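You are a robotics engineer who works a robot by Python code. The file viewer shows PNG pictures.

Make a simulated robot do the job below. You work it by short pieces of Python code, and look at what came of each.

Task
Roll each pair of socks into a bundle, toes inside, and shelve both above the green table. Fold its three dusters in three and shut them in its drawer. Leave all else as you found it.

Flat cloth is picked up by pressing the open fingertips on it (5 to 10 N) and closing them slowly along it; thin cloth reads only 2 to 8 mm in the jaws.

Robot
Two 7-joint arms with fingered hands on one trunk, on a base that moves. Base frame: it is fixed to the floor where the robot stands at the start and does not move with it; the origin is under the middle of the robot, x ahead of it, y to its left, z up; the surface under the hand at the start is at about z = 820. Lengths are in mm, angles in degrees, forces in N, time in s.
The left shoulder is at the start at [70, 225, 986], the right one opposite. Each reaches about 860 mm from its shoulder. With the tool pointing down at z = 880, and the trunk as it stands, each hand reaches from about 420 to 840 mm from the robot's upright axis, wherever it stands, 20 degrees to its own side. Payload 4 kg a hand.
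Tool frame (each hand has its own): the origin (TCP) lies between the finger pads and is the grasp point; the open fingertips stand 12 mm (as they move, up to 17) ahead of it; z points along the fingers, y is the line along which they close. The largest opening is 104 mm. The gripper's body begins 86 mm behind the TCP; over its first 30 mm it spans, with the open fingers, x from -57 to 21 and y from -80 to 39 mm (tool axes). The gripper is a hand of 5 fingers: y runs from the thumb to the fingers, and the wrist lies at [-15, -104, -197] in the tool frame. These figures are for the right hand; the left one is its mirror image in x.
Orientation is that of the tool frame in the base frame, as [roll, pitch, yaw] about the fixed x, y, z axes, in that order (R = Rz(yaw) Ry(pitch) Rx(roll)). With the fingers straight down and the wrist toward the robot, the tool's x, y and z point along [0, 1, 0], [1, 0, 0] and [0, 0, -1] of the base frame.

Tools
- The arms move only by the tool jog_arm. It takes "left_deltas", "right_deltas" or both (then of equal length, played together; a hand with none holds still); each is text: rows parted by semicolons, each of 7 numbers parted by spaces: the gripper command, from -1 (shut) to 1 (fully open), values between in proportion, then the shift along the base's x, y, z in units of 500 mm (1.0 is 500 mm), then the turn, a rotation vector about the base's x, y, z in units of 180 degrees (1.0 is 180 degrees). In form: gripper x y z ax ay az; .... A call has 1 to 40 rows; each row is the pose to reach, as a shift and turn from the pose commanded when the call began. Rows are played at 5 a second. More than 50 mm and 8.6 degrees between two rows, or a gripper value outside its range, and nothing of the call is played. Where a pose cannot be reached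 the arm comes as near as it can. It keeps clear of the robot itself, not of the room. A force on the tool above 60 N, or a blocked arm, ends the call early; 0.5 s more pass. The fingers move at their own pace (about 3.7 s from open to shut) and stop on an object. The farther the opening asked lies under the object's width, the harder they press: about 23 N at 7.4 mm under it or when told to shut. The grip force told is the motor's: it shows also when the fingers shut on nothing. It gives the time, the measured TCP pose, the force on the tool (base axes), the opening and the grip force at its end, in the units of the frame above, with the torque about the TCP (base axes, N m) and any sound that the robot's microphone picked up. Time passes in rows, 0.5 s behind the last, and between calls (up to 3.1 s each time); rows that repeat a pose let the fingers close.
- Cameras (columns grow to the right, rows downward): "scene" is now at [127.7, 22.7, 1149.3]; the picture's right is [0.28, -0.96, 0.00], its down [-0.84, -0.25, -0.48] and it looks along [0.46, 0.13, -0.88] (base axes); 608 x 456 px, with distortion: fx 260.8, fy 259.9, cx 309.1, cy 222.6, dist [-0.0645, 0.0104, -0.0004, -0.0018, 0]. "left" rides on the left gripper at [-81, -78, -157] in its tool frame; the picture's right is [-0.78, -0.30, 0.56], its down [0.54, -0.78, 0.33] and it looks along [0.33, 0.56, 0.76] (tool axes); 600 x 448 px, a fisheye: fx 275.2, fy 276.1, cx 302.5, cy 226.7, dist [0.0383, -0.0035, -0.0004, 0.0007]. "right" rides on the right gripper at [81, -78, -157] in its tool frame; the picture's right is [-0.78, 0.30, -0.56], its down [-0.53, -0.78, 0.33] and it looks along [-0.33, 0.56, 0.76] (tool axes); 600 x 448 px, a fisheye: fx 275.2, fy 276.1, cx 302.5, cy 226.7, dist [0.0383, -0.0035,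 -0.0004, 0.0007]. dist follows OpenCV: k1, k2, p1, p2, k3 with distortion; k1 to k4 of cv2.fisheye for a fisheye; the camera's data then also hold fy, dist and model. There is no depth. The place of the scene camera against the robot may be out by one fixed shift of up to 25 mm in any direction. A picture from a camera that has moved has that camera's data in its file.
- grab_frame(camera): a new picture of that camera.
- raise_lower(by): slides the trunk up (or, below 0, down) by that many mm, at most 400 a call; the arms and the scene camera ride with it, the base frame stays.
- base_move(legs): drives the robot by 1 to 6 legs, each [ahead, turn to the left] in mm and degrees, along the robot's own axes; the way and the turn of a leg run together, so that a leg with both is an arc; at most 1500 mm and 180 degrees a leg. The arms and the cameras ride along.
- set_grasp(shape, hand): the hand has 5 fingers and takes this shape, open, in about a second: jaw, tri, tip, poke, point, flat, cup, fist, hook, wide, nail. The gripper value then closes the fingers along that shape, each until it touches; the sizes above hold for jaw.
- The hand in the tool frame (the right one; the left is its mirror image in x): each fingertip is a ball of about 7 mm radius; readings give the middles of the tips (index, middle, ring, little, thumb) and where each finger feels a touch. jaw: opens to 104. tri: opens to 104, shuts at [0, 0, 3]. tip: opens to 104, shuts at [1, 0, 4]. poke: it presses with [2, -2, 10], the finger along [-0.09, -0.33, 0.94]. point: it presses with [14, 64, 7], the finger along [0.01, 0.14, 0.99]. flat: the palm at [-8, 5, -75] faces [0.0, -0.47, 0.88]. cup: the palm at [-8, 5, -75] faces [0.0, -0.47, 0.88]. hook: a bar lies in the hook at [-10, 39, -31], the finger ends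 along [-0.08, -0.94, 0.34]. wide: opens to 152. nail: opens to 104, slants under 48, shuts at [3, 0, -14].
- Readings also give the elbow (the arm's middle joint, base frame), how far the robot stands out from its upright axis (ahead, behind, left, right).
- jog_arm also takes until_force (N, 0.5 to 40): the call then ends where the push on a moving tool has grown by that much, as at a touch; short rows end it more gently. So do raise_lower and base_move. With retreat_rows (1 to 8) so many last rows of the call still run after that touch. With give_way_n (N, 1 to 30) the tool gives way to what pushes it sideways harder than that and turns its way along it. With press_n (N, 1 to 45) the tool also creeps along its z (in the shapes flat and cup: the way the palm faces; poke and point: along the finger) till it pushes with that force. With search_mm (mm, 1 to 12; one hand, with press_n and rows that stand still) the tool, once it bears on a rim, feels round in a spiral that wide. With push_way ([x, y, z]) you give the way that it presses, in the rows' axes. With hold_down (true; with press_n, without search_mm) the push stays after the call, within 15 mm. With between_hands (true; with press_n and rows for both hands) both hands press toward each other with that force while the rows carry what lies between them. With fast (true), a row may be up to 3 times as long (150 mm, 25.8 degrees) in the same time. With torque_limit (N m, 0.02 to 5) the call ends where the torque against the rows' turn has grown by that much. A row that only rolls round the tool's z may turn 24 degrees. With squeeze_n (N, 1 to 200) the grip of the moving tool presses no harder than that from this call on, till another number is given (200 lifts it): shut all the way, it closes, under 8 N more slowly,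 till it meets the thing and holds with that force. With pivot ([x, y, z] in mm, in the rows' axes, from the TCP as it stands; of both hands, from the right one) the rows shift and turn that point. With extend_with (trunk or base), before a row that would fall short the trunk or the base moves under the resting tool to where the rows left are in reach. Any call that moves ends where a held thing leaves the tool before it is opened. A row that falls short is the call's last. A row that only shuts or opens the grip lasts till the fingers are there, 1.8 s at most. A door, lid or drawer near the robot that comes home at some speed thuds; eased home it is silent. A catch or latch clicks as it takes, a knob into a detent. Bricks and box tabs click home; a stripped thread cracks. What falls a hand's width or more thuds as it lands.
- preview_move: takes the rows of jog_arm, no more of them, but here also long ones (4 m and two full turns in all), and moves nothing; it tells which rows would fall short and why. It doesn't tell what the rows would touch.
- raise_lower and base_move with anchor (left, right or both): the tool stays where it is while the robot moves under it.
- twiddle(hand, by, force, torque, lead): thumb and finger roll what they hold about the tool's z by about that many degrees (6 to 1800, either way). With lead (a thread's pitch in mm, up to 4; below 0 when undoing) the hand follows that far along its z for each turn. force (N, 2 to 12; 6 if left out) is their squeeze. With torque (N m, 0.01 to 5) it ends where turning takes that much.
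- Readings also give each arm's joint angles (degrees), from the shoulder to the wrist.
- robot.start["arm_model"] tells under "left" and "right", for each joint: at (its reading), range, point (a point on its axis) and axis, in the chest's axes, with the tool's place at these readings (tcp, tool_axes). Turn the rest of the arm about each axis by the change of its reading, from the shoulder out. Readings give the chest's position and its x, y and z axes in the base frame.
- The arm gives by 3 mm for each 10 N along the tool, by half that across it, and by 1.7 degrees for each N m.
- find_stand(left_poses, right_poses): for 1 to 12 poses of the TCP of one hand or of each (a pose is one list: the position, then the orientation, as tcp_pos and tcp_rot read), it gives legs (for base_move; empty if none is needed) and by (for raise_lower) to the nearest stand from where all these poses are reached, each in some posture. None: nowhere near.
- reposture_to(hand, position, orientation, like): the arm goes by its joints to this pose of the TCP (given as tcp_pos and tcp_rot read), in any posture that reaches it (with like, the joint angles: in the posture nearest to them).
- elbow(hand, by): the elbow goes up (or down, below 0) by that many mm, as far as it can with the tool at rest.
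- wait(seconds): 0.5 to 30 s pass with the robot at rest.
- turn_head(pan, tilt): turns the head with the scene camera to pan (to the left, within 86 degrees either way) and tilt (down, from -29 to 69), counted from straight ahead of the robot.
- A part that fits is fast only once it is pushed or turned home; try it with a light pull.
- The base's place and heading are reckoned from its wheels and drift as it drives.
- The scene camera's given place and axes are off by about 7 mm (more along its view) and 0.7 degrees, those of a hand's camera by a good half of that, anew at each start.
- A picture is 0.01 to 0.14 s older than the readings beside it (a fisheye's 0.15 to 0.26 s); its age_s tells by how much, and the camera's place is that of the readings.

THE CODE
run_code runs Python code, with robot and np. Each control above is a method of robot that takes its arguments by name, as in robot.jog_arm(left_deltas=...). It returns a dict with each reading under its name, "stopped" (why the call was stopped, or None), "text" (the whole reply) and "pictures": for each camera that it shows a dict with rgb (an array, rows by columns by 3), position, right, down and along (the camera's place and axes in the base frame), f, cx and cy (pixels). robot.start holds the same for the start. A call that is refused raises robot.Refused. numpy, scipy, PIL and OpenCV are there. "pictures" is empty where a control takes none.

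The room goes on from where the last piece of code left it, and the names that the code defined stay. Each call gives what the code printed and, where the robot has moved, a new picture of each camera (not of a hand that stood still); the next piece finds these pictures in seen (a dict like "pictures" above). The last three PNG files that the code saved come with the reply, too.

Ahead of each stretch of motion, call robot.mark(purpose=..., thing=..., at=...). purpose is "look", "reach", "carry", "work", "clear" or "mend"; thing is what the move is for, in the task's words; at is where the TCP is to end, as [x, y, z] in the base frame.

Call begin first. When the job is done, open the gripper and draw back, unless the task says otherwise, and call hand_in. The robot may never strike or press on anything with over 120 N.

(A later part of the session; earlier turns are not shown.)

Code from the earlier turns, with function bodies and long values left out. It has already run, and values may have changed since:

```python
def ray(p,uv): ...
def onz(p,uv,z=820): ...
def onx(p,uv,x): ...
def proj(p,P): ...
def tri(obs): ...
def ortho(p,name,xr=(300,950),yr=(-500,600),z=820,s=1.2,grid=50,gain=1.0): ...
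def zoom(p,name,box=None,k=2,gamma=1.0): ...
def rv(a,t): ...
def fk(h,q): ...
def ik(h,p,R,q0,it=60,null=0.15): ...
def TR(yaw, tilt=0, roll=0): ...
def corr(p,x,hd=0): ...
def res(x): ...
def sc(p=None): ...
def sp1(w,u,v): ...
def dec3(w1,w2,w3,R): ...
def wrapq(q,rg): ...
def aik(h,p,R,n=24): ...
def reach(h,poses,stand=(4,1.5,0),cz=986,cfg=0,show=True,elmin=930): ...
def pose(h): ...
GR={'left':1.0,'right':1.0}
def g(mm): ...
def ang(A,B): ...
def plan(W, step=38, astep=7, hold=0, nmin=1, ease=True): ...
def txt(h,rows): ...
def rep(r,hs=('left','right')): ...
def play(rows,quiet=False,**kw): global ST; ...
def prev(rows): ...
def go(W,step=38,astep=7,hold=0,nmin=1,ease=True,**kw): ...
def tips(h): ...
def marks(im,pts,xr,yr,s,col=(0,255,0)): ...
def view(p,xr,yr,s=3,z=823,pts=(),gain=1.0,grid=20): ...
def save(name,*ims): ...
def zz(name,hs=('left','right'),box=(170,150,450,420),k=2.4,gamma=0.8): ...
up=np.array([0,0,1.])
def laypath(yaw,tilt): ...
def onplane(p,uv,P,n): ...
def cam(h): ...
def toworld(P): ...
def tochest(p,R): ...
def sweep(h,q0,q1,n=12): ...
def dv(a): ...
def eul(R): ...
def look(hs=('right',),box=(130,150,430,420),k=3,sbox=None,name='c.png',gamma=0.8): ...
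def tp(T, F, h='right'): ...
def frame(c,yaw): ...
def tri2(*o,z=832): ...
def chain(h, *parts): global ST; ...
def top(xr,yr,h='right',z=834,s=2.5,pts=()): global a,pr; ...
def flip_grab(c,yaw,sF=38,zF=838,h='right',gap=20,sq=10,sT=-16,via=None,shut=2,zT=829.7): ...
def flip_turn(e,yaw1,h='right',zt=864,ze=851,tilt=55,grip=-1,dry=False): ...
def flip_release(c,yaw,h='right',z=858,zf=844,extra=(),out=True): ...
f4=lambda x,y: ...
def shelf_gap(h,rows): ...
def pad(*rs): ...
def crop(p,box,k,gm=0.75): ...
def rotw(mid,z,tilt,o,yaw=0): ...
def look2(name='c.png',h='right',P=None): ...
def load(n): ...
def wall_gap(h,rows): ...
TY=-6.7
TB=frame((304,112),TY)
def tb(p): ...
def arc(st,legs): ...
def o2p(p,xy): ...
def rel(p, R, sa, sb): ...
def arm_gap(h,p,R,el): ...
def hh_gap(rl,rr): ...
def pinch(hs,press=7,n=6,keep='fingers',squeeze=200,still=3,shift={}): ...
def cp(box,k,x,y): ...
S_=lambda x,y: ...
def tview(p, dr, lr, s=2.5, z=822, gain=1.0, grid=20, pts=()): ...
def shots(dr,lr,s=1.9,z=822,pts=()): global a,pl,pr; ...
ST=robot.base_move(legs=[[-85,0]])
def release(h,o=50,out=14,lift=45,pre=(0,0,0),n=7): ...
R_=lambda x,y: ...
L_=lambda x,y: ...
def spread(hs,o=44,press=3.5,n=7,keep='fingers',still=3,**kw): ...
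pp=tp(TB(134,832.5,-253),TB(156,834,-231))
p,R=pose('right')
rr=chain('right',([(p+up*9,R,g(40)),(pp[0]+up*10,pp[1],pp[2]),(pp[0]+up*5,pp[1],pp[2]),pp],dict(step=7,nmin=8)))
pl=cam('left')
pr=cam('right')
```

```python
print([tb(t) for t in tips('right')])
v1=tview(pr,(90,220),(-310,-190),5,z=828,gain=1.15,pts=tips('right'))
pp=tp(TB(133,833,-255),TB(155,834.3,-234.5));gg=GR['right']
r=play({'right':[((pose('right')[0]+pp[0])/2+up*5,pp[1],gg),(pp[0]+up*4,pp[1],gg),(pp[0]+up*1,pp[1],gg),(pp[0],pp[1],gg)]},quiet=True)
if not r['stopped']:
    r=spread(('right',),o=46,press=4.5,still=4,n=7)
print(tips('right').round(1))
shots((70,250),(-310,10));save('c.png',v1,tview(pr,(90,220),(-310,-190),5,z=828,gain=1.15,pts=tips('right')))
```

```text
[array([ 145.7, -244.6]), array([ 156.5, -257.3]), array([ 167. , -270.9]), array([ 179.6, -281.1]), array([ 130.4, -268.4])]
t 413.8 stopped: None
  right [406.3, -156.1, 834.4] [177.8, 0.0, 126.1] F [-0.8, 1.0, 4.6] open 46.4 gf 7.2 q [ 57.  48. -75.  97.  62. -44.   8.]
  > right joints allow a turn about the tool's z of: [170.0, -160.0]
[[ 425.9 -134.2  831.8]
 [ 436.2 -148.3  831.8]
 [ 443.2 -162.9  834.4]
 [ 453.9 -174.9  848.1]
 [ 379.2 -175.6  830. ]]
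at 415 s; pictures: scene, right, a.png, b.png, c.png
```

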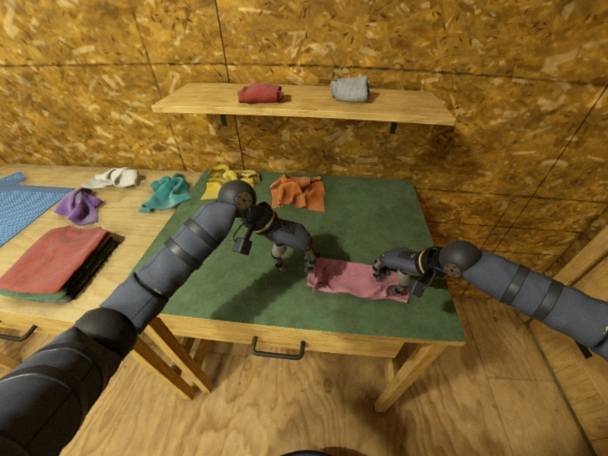

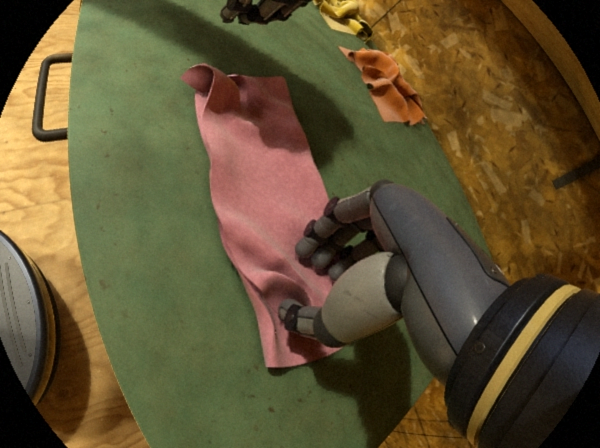

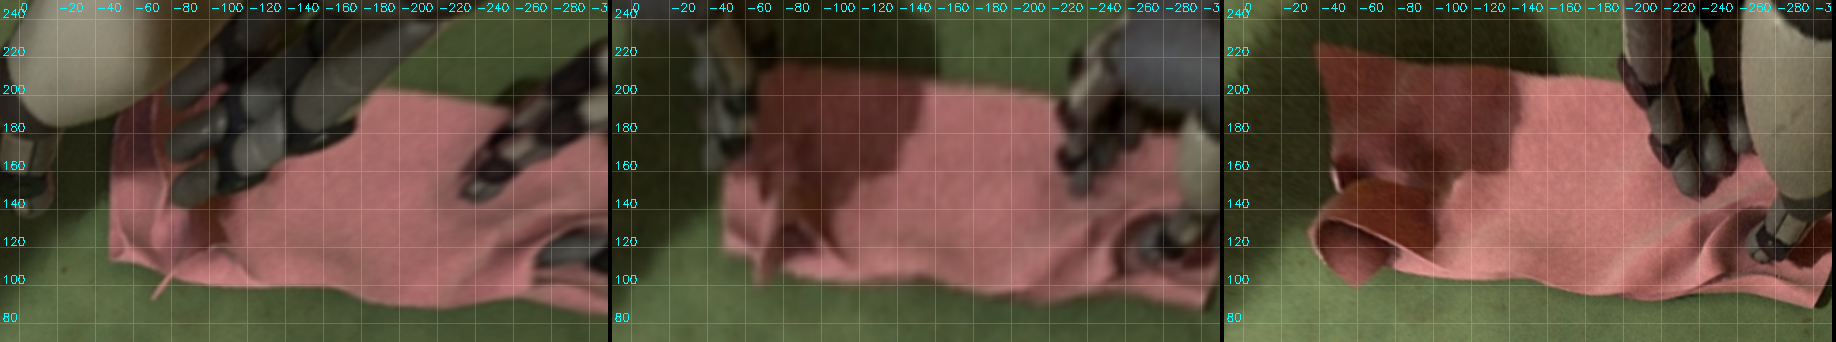

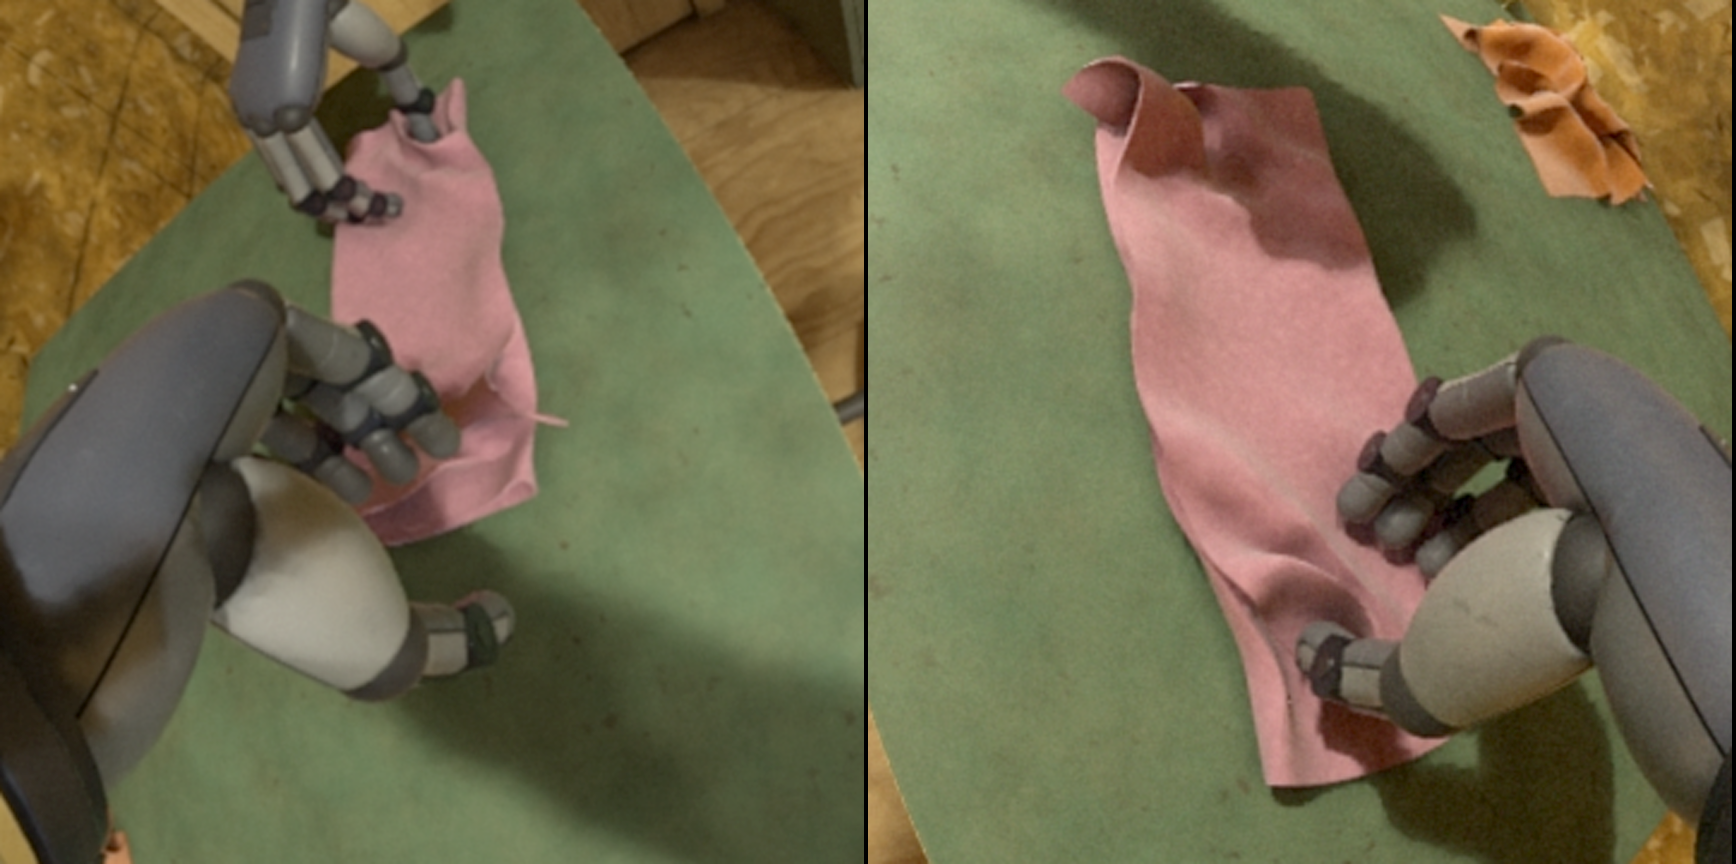

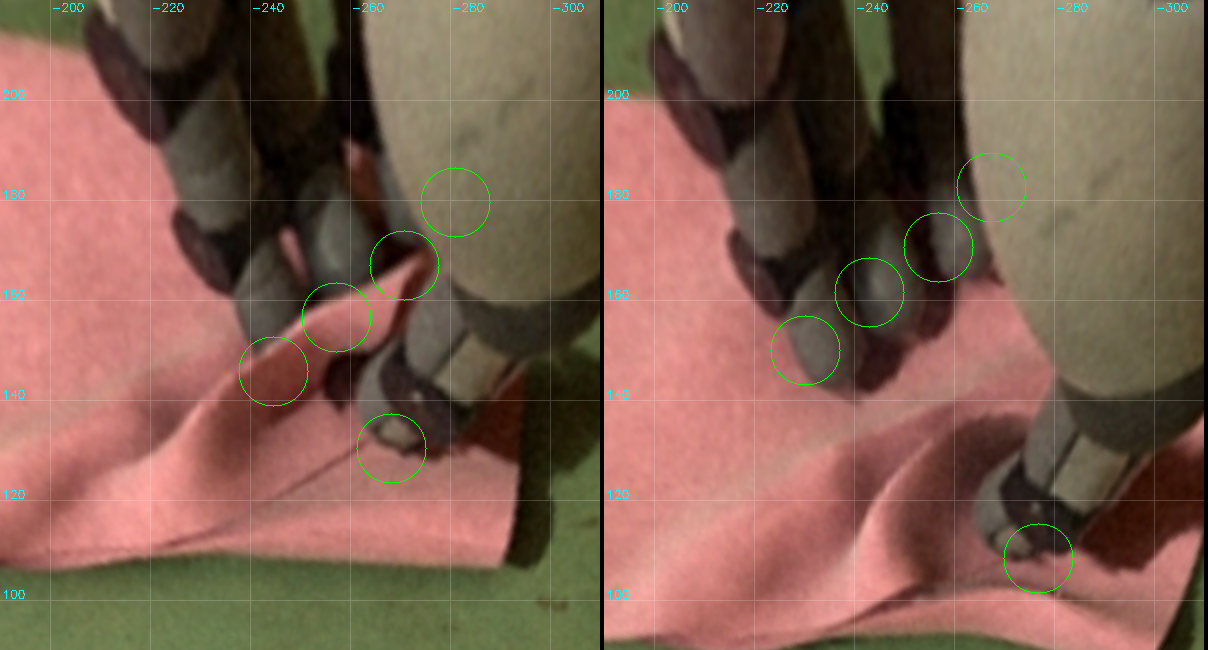

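```python
p,R=pose('right');T=tips('right');d=-R[:,1].copy();d[2]=0;d/=np.linalg.norm(d)
yaw=np.degrees(np.arctan2(R[1,1],R[0,1]));R2=TR(yaw,0.2)
o0=ST['right_opening'];rows=[(p-up*1,R2,GR['right'])]*3+[(p-up*1+d*9*(i+1)/4,R2,g(o0+18*(i+1)/4)) for i in range(4)];rows+=[rows[-1]]
r=play({'right':rows},press_n=8,hold_down=True);print(tips('right').round(1))
shots((60,240),(-330,-10))
```

```text
t 416.8 stopped: None
  right [399.4, -161.4, 833.4] [179.9, 0.0, 126.0] F [1.0, 0.0, 5.4] open 65.4 gf 13.3 q [ 57.  48. -75.  97.  63. -46.   8.]
  > right_still pressing with: 8
  > right joints allow a turn about the tool's z of: [170.0, -160.0]
[[ 428.4 -132.6  829.7]
 [ 439.4 -145.5  830.8]
 [ 446.3 -162.1  832.9]
 [ 453.  -172.5  844.7]
 [ 367.8 -184.2  830.1]]
at 418 s; pictures: scene, right, a.png, b.png, c.png
```

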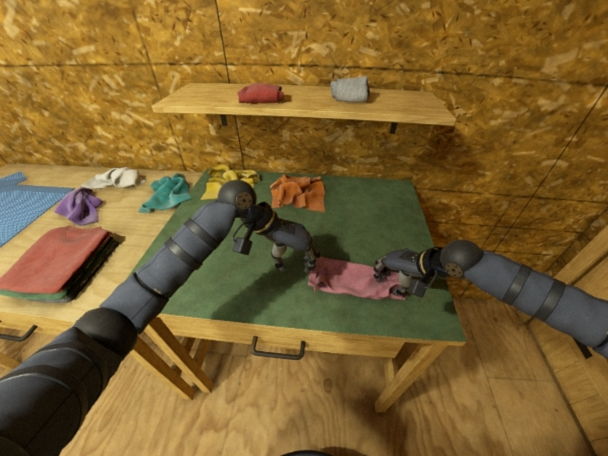

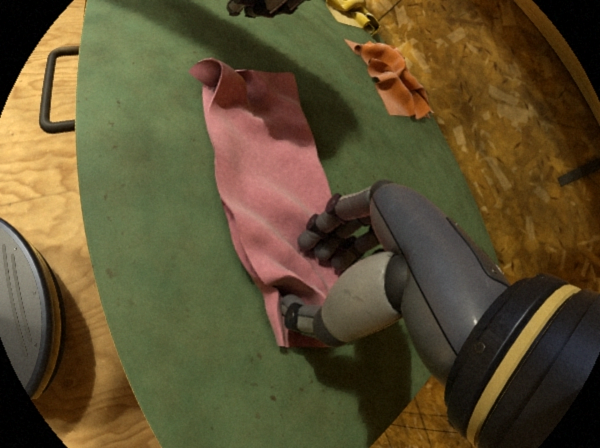

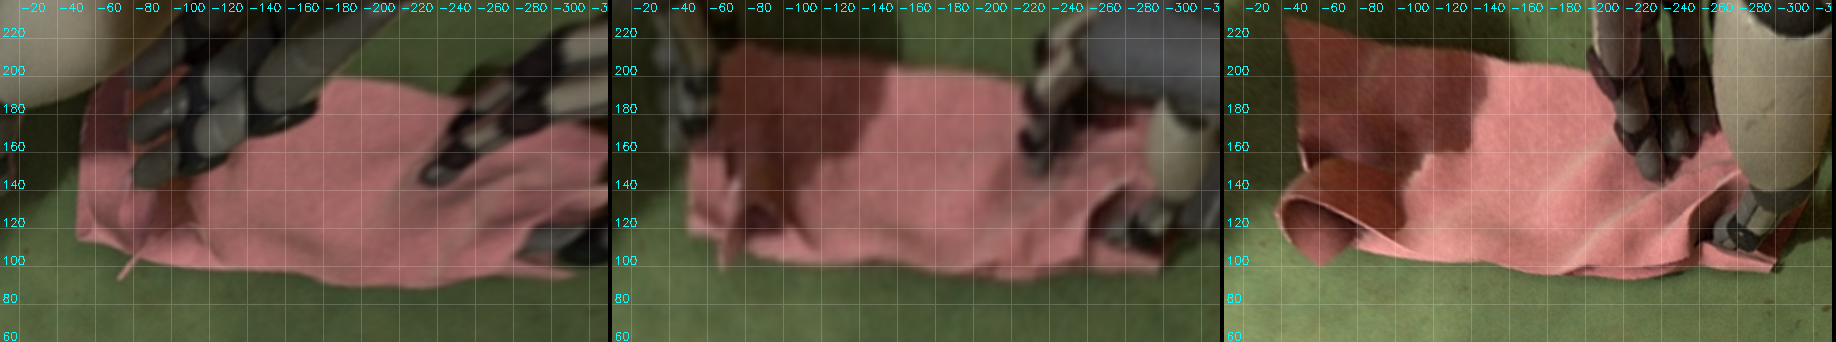

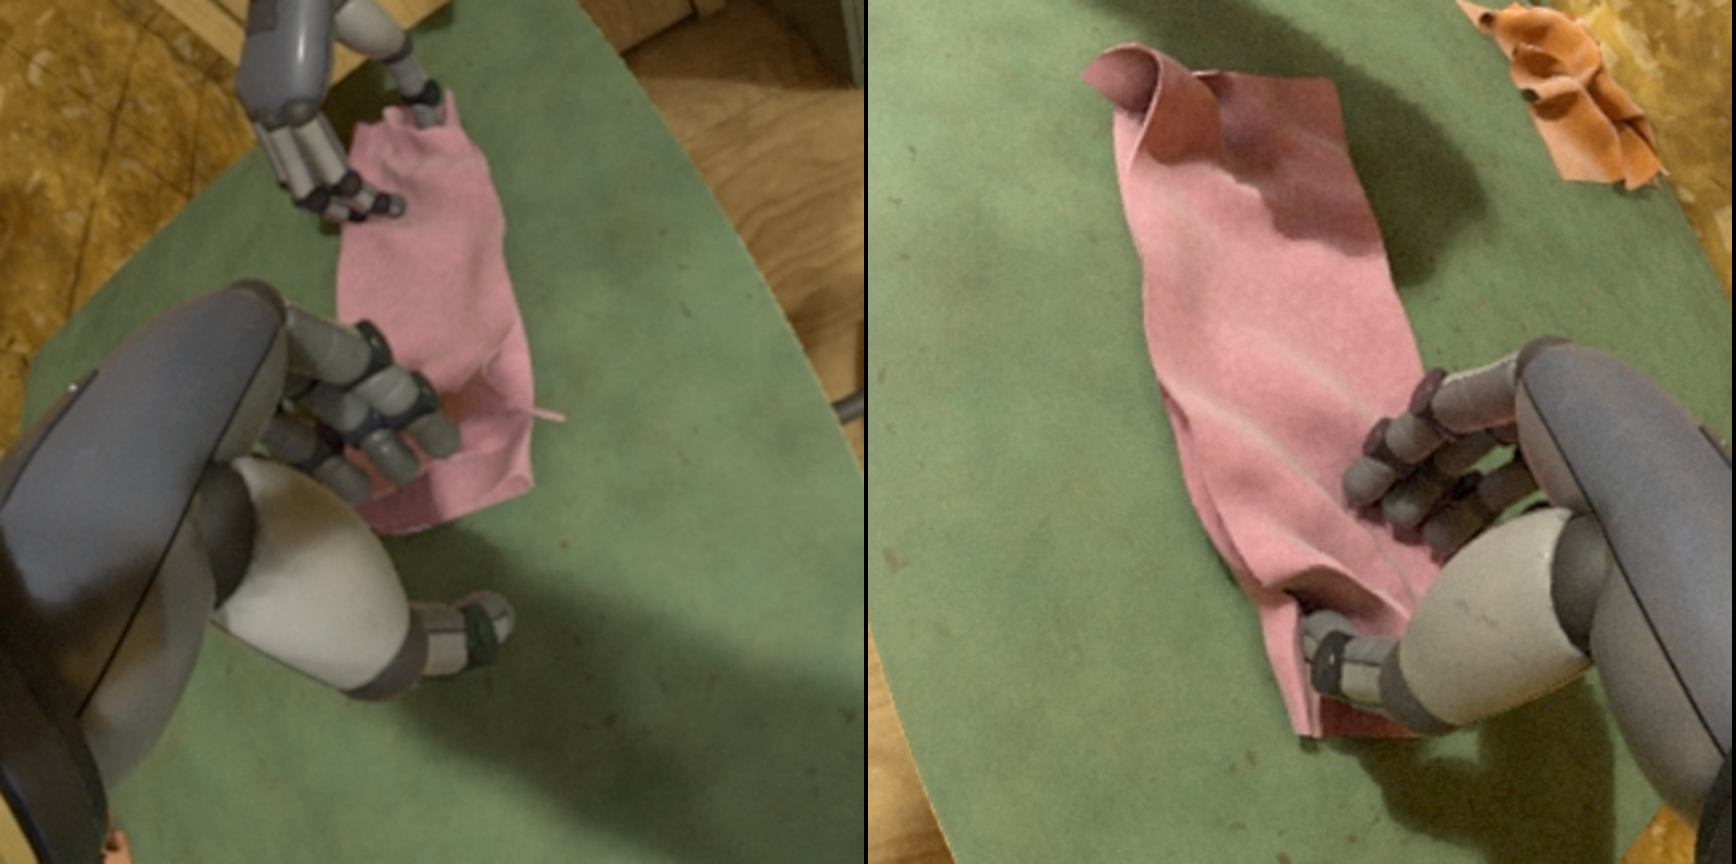

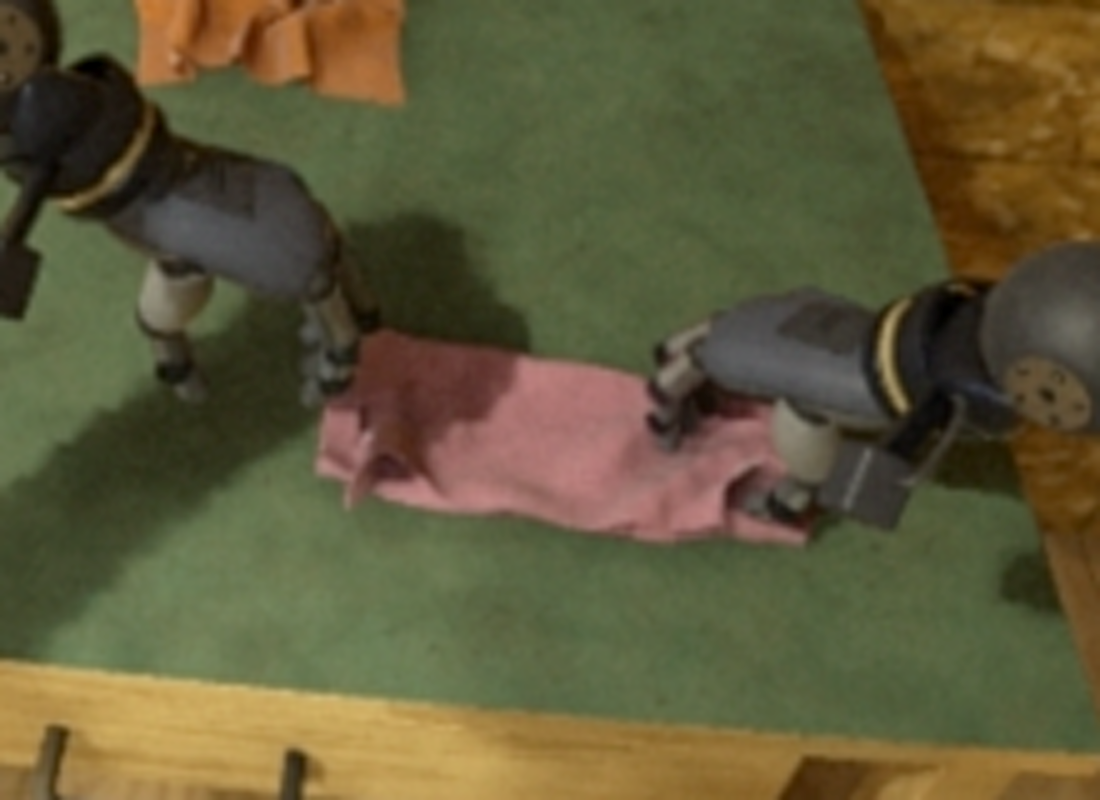

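```python
save('b.png',crop(pr,(180,45,290,135),8),crop(pl,(255,195,365,285),8))
save('a.png',tview(pr,(80,230),(-140,-20),5,z=836,gain=1.3),tview(pl,(80,230),(-140,-20),5,z=836,gain=1.2))
```

```text
at 418 s; pictures: b.png, a.png
```

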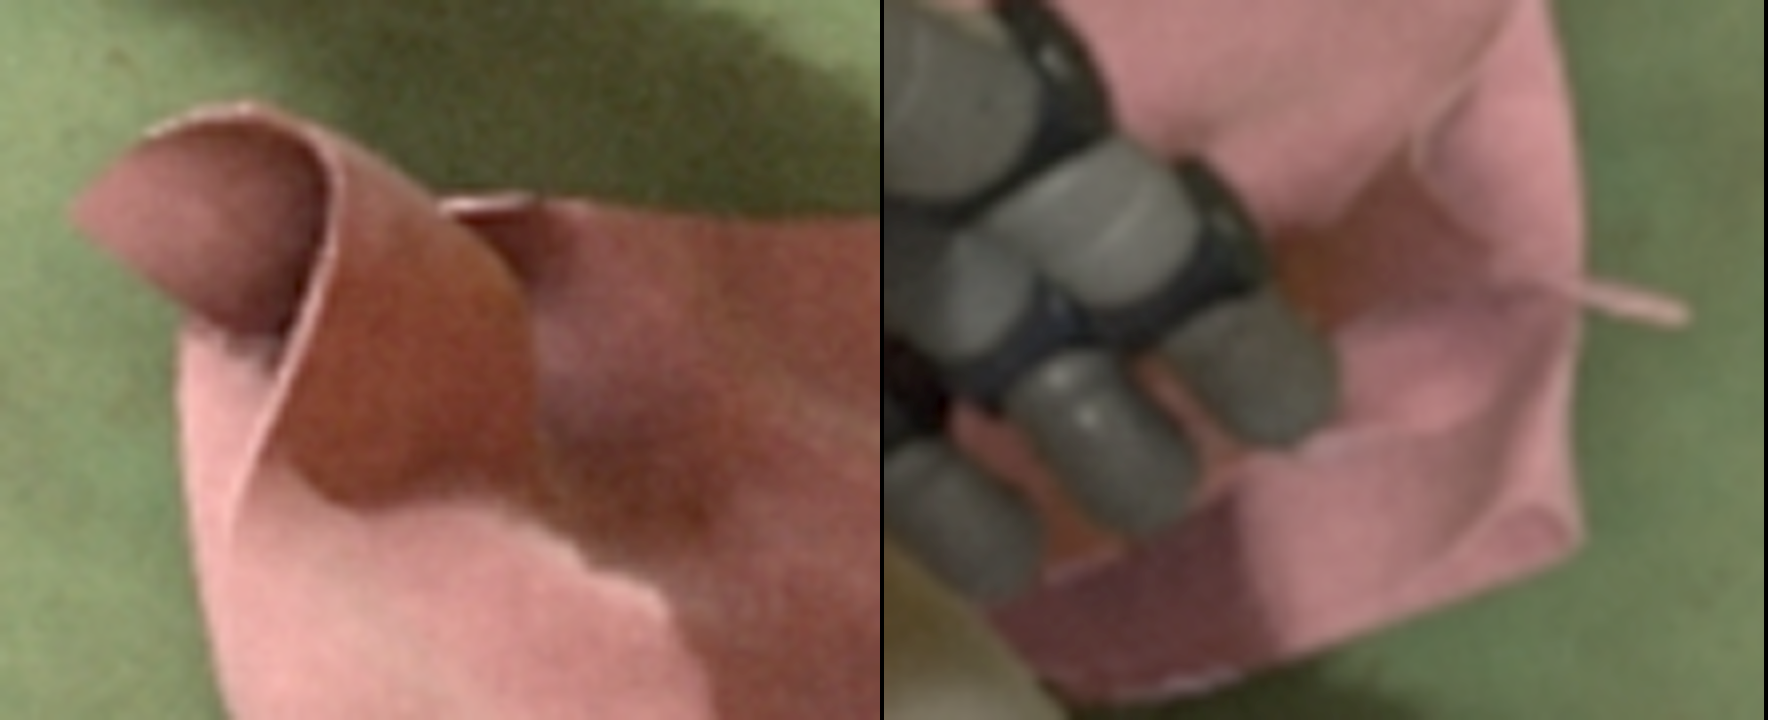

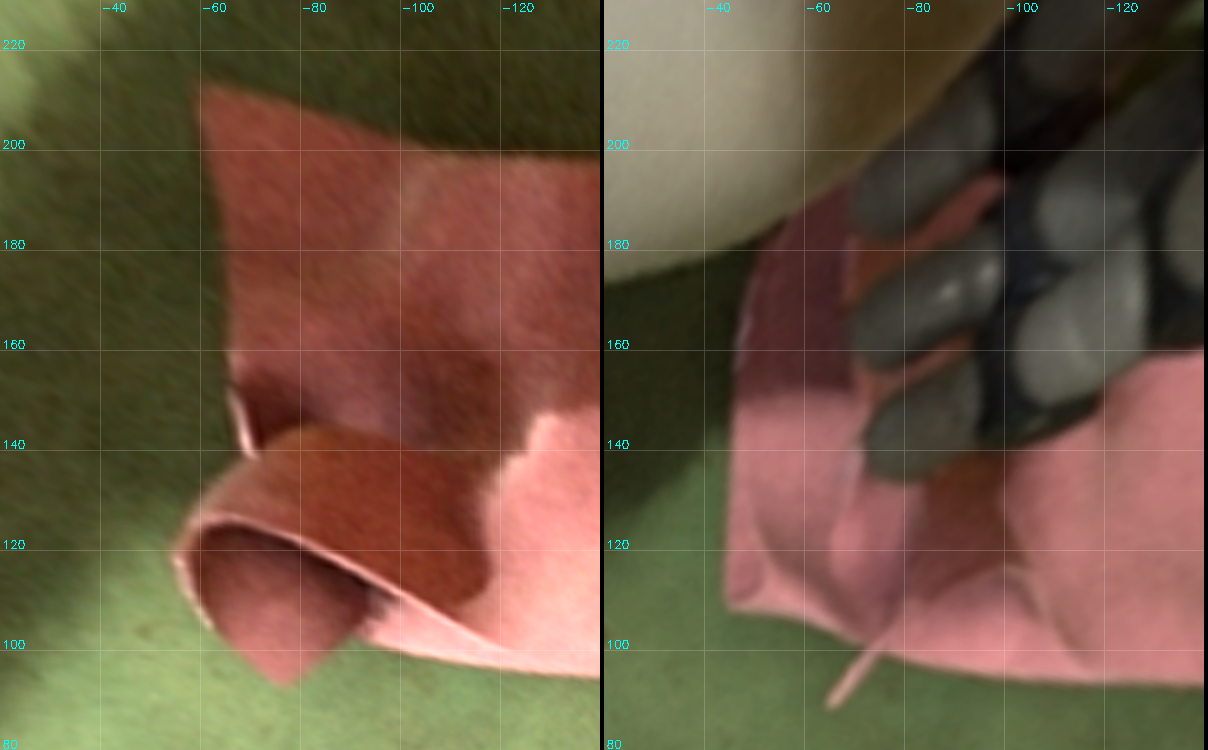

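```python
robot.mark(purpose='mend',thing='pink duster',at=list(TB(118,838,-12).round()))
def P2(dT,lT,z,dd=19,dl=-40,dz=1.5): return tp(TB(dT,z,lT),TB(dT+dd,z+dz,lT+dl))
rl=chain('left',([P2(92,-85,872),P2(96,-90,850),P2(97,-89,833)],dict(step=18,astep=6)),([P2(100,-60,833),P2(108,-25,832),P2(110,12,832)],dict(step=13)),([P2(110,25,850),P2(110,30,880)],dict(step=18)))
pv=prev({'left':rl});print(hh_gap(rl,[pose('right')+(0,)]*len(rl)))
r=play({'left':rl})
shots((60,240),(-330,-10))
```

```text
24 rows: every row is in reach
left fingertips at the last pose, as now bent (base frame): [[428.0, 79.0, 881.0], [444.0, 84.0, 881.0], [460.0, 89.0, 885.0], [474.0, 93.0, 897.0], [414.0, 136.0, 880.0]]
70
t 422.9 stopped: None
  left [423.6, 108.4, 883.6] [178.0, 0.0, 18.7] F [-1.5, 0.8, -2.2] open 28.9 gf 0.1 q [ 39.  30. -36.  94.  65. -76. -28.]
  > right_still pressing with: 8
  > left joints allow a turn about the tool's z of: [150.0, -120.0]
at 423 s; pictures: scene, right, left, a.png, b.png, c.png
```

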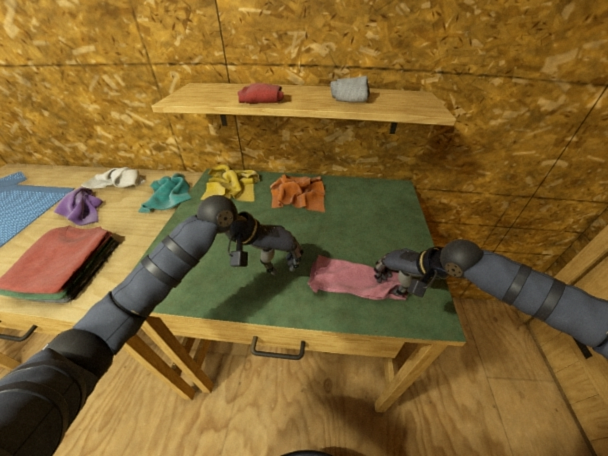

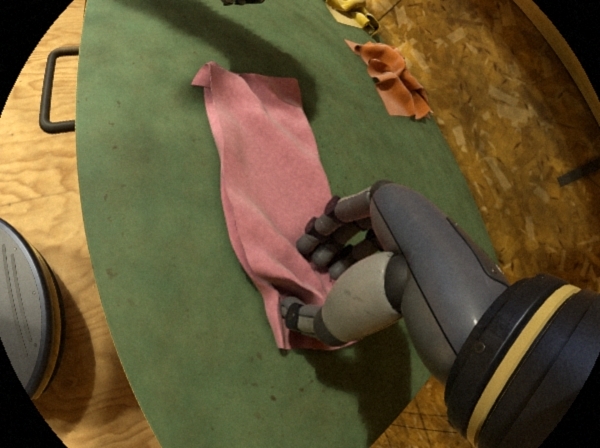

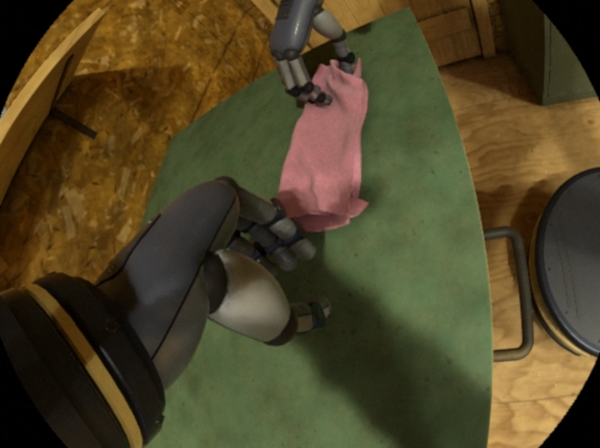

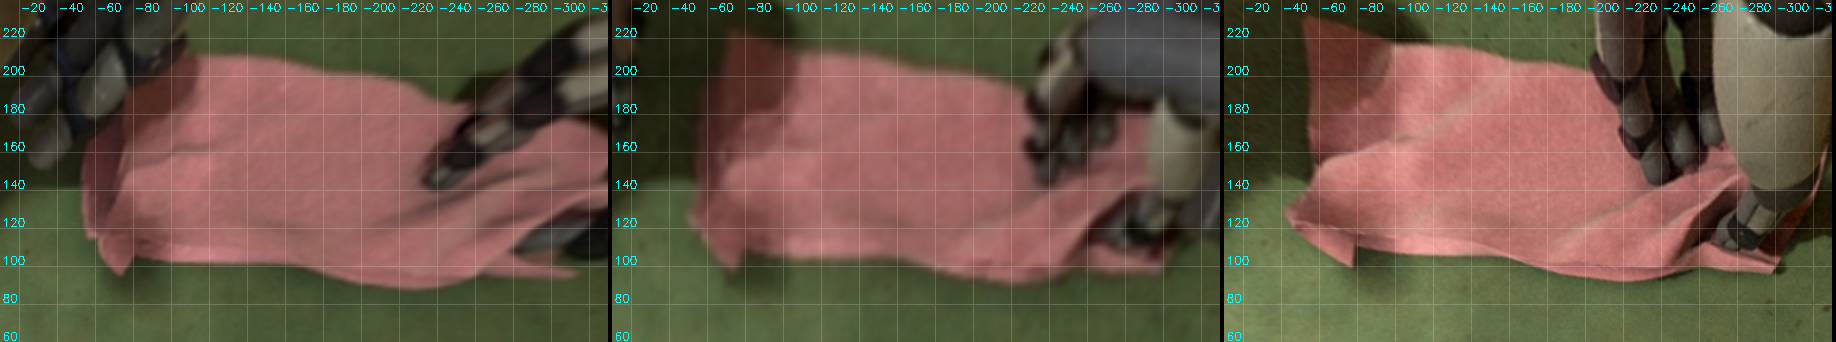

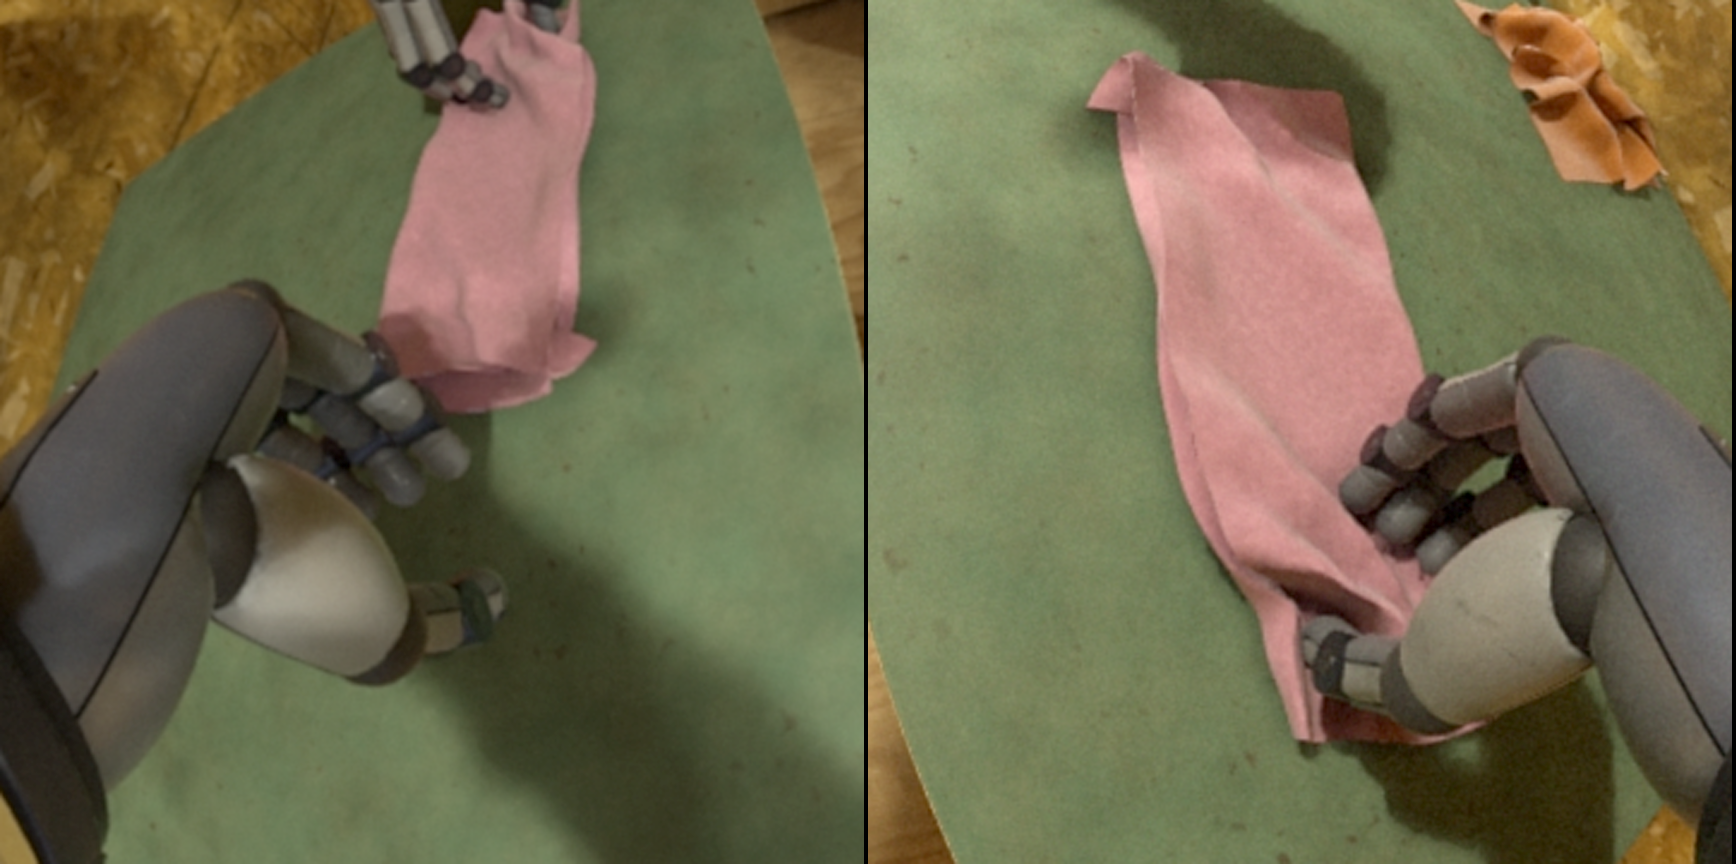

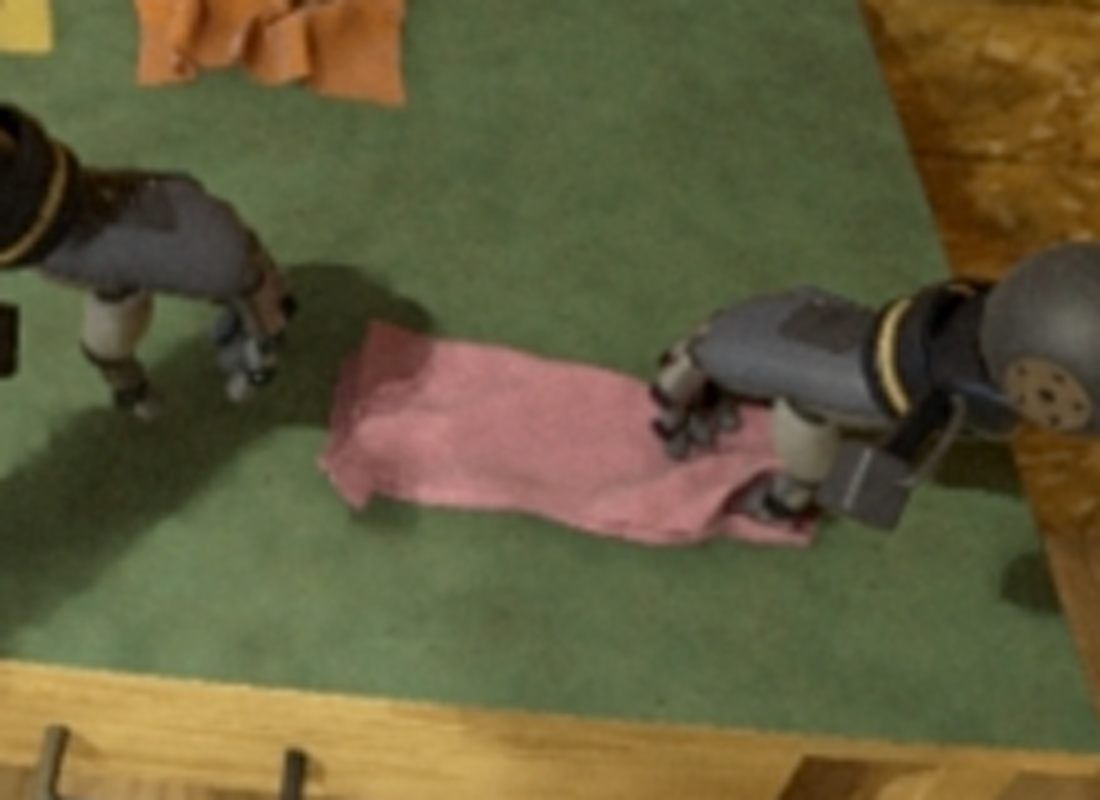

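```python
robot.mark(purpose='clear',thing='pink duster',at=list(TB(150,900,-235).round()))
p,R=pose('right')
r=go({'right':[(p+up*22,R,g(62)),(TB(150,900,-235),TR(TY+35),g(56))]},step=20,hold=2)
shots((60,240),(-330,-10))
save('b.png',crop(pl,(270,40,400,245),4.4),crop(pr,(150,60,380,380),2.8))
```

```text
t 424.6 stopped: None
  right [424.8, -140.2, 895.8] [-179.9, -0.2, 118.4] F [-1.4, -1.0, -1.0] open 57.4 gf 0.0 q [ 63.  44. -72.  99.  59. -56.  21.]
  > left_mean force: [0.2, 0.83, -1.89]
  > right_mean force: [-1.12, -1.09, -0.99]
  > right joints allow a turn about the tool's z of: [160.0, -160.0]
at 425 s; pictures: scene, right, a.png, c.png, b.png
```

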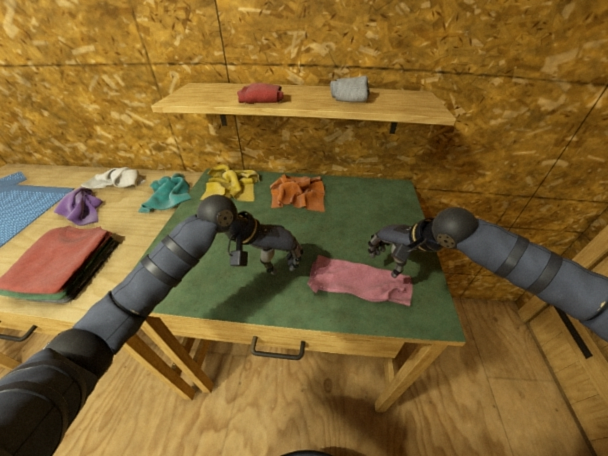

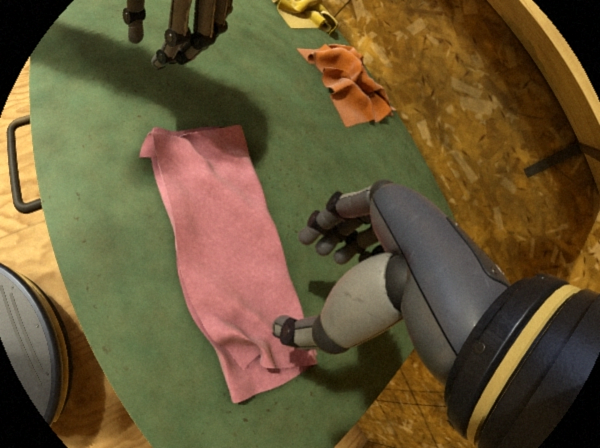

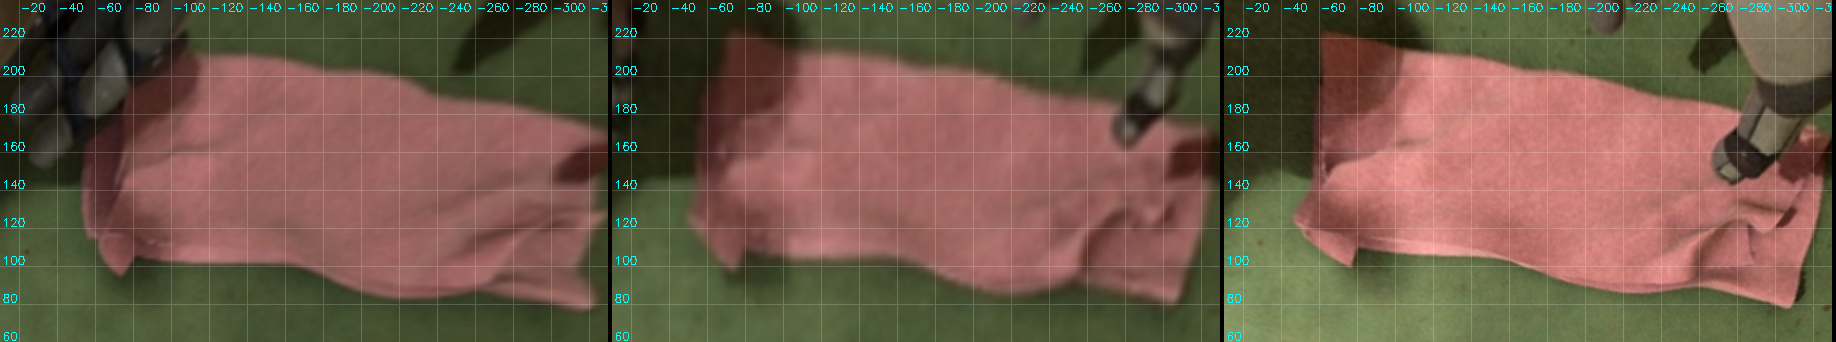

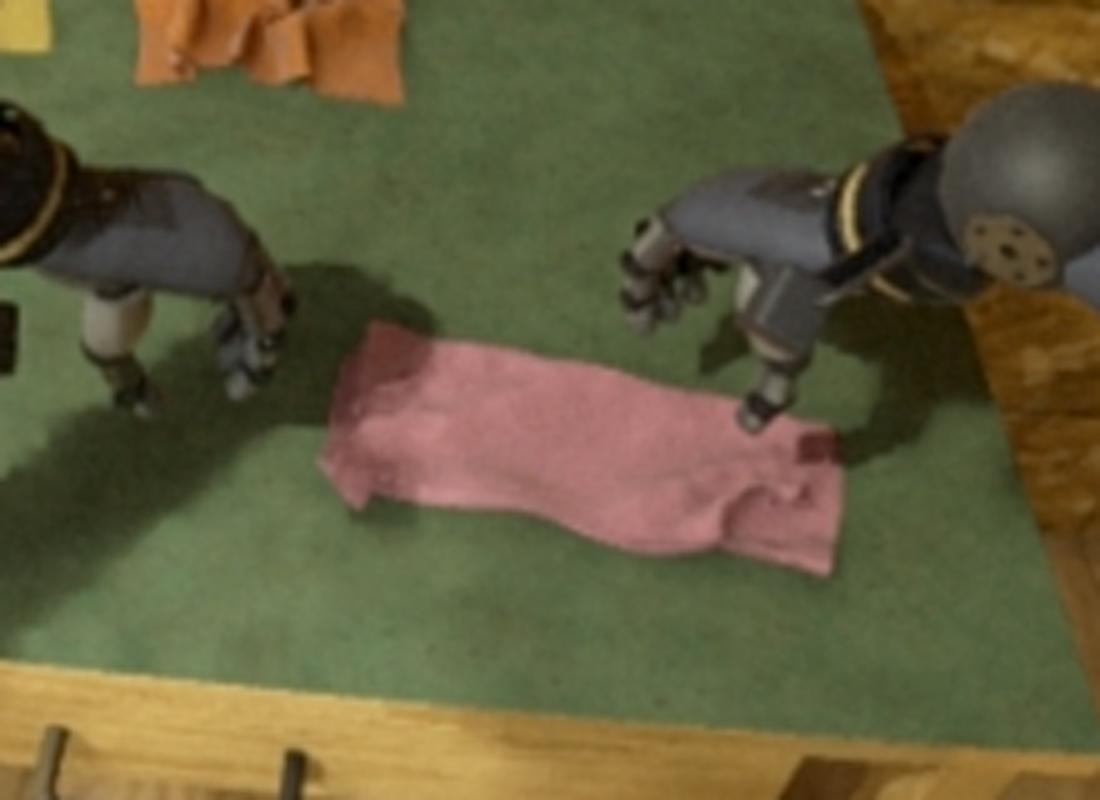

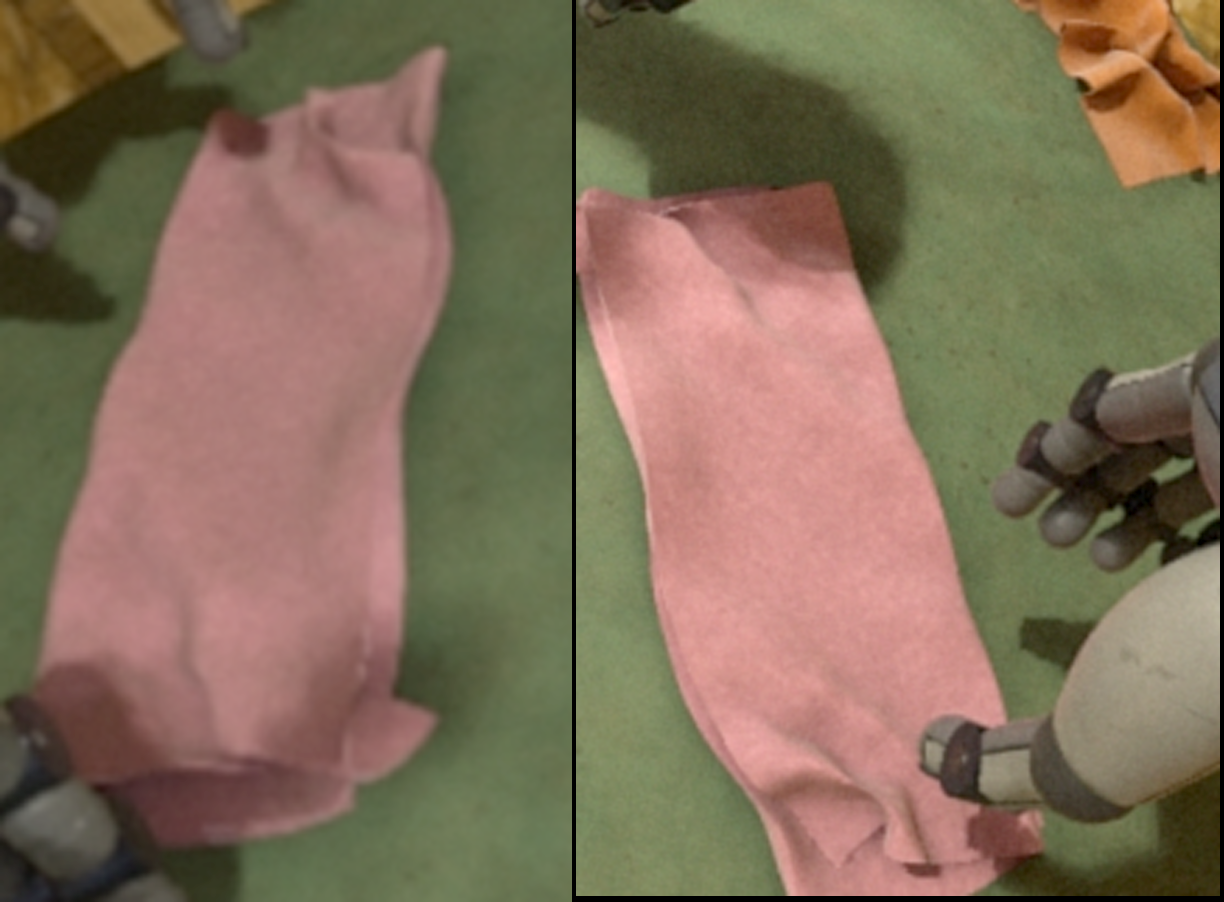

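```python
st0=np.array(ST['robot x, y, heading']);legs=[[0,40],[325,-22]];st1=arc(st0,legs);print(st1,tb(st1))
cl=np.array([790,429,0.]);cr=np.array([775,233,0.]);yl,yr_=-40,44
PL=cl+dv(yl)*41+up*836;PR=cr+dv(yr_)*41+up*836
reach('left',[(PL,TR(yl))],st1,1200);reach('right',[(PR,TR(yr_))],st1,1200)
HL=rel(PL+up*46-dv(12)*8,TR(yl,-1),st0,st1);HR=rel(PR+up*46-dv(12)*8,TR(yr_,-1),st0,st1)
rows=plan({'left':[(HL[0],HL[1],g(50))],'right':[(HR[0],HR[1],g(50))]},step=30)
pv=prev(rows);print(hh_gap(rows['left'],rows['right']))
if 'every row' in pv['text'] and hh_gap(rows['left'],rows['right'])>15:
    robot.mark(purpose='reach',thing='yellow duster',at=list((PR+up*46).round()))
    r=play(rows);gaps=[]
    for h in ('left','right'):
        p,R=pose(h);p2,R2=rel(p,R,st1,st0);e2,_=rel(ST[h+'_elbow'],R,st1,st0)
        gaps+=[shelf_gap(h,[(p2,R2,0)]),arm_gap(h,p2,R2,e2)];print(h,p2.round(),e2.round(),gaps)
    if min(gaps)>12 and not r['stopped']:
        ST=robot.base_move(legs=legs);rep(ST);print(ST['robot x, y, heading'],tb(ST['robot x, y, heading']))
        pl=cam('left');pr=cam('right');xr=(740,900);yr=(200,470)
        pts=[tuple(t[:2]) for h in ('left','right') for t in tips(h)]
        save('a.png',view(pl,xr,yr,s=3.4,z=822,grid=20,pts=pts),view(pr,xr,yr,s=3.4,z=822,grid=20,pts=pts))
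        save('b.png',crop(pl,(130,100,470,400),2.6),crop(pr,(130,100,470,400),2.6))
```

```text
[166.3 185.3  11.8] [-145.3   56.7]
left [821. 403. 836.] d 594 q [ 73.  20. -89.  51.  97. -42. -28.] margin 43 elbow [ 463.  571. 1108.]
right [804. 261. 836.] d 532 q [ 71.  25. -90.  75.  59. -44.  28.] margin 48 elbow [ 586.  -83. 1102.]
6 rows: every row is in reach
left fingertips at the last pose, as now bent (base frame): [[557.0, 44.0, 878.0], [572.0, 52.0, 878.0], [587.0, 61.0, 882.0], [599.0, 66.0, 894.0], [538.0, 85.0, 878.0]]
right fingertips at the last pose, as now bent (base frame): [[520.0, -43.0, 878.0], [528.0, -58.0, 878.0], [534.0, -73.0, 882.0], [543.0, -86.0, 894.0], [458.0, -79.0, 878.0]]
65
t 426.3 stopped: None
  left [550.2, 65.1, 882.1] [179.0, 0.1, 32.1] F [-1.1, -0.3, -1.9] open 48.3 gf 0.1 q [ 55.  14. -38.  61.  57. -68. -28.]
  right [490.7, -63.0, 881.9] [179.1, 0.3, 116.1] F [-1.0, -1.6, -0.9] open 50.2 gf 0.1 q [ 66.  26. -74.  82.  53. -56.  24.]
  > left joints allow a turn about the tool's z of: [40.0, -130.0]
  > right joints allow a turn about the tool's z of: [130.0, -80.0]
left [813. 401. 882.] [ 439.  539. 1027.] [29, 29]
right [796. 260. 882.] [ 575.  -95. 1080.] [29, 29, 20, 20]
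t 431.0 stopped: None
  left [813.7, 409.5, 882.1] [178.9, 0.0, 50.6] F [-0.5, 1.6, -1.9] open 48.6 gf 0.1 q [ 55.  14. -38.  61.  56. -68. -28.]
  right [797.5, 268.7, 882.3] [179.2, 0.2, 134.5] F [-0.1, -0.8, -0.3] open 50.2 gf 0.0 q [ 65.  27. -74.  82.  53. -56.  24.]
[169.1, 186.6, 12.2] [-142.7   58.4]
at 431 s; pictures: scene, right, left, a.png, b.png
```

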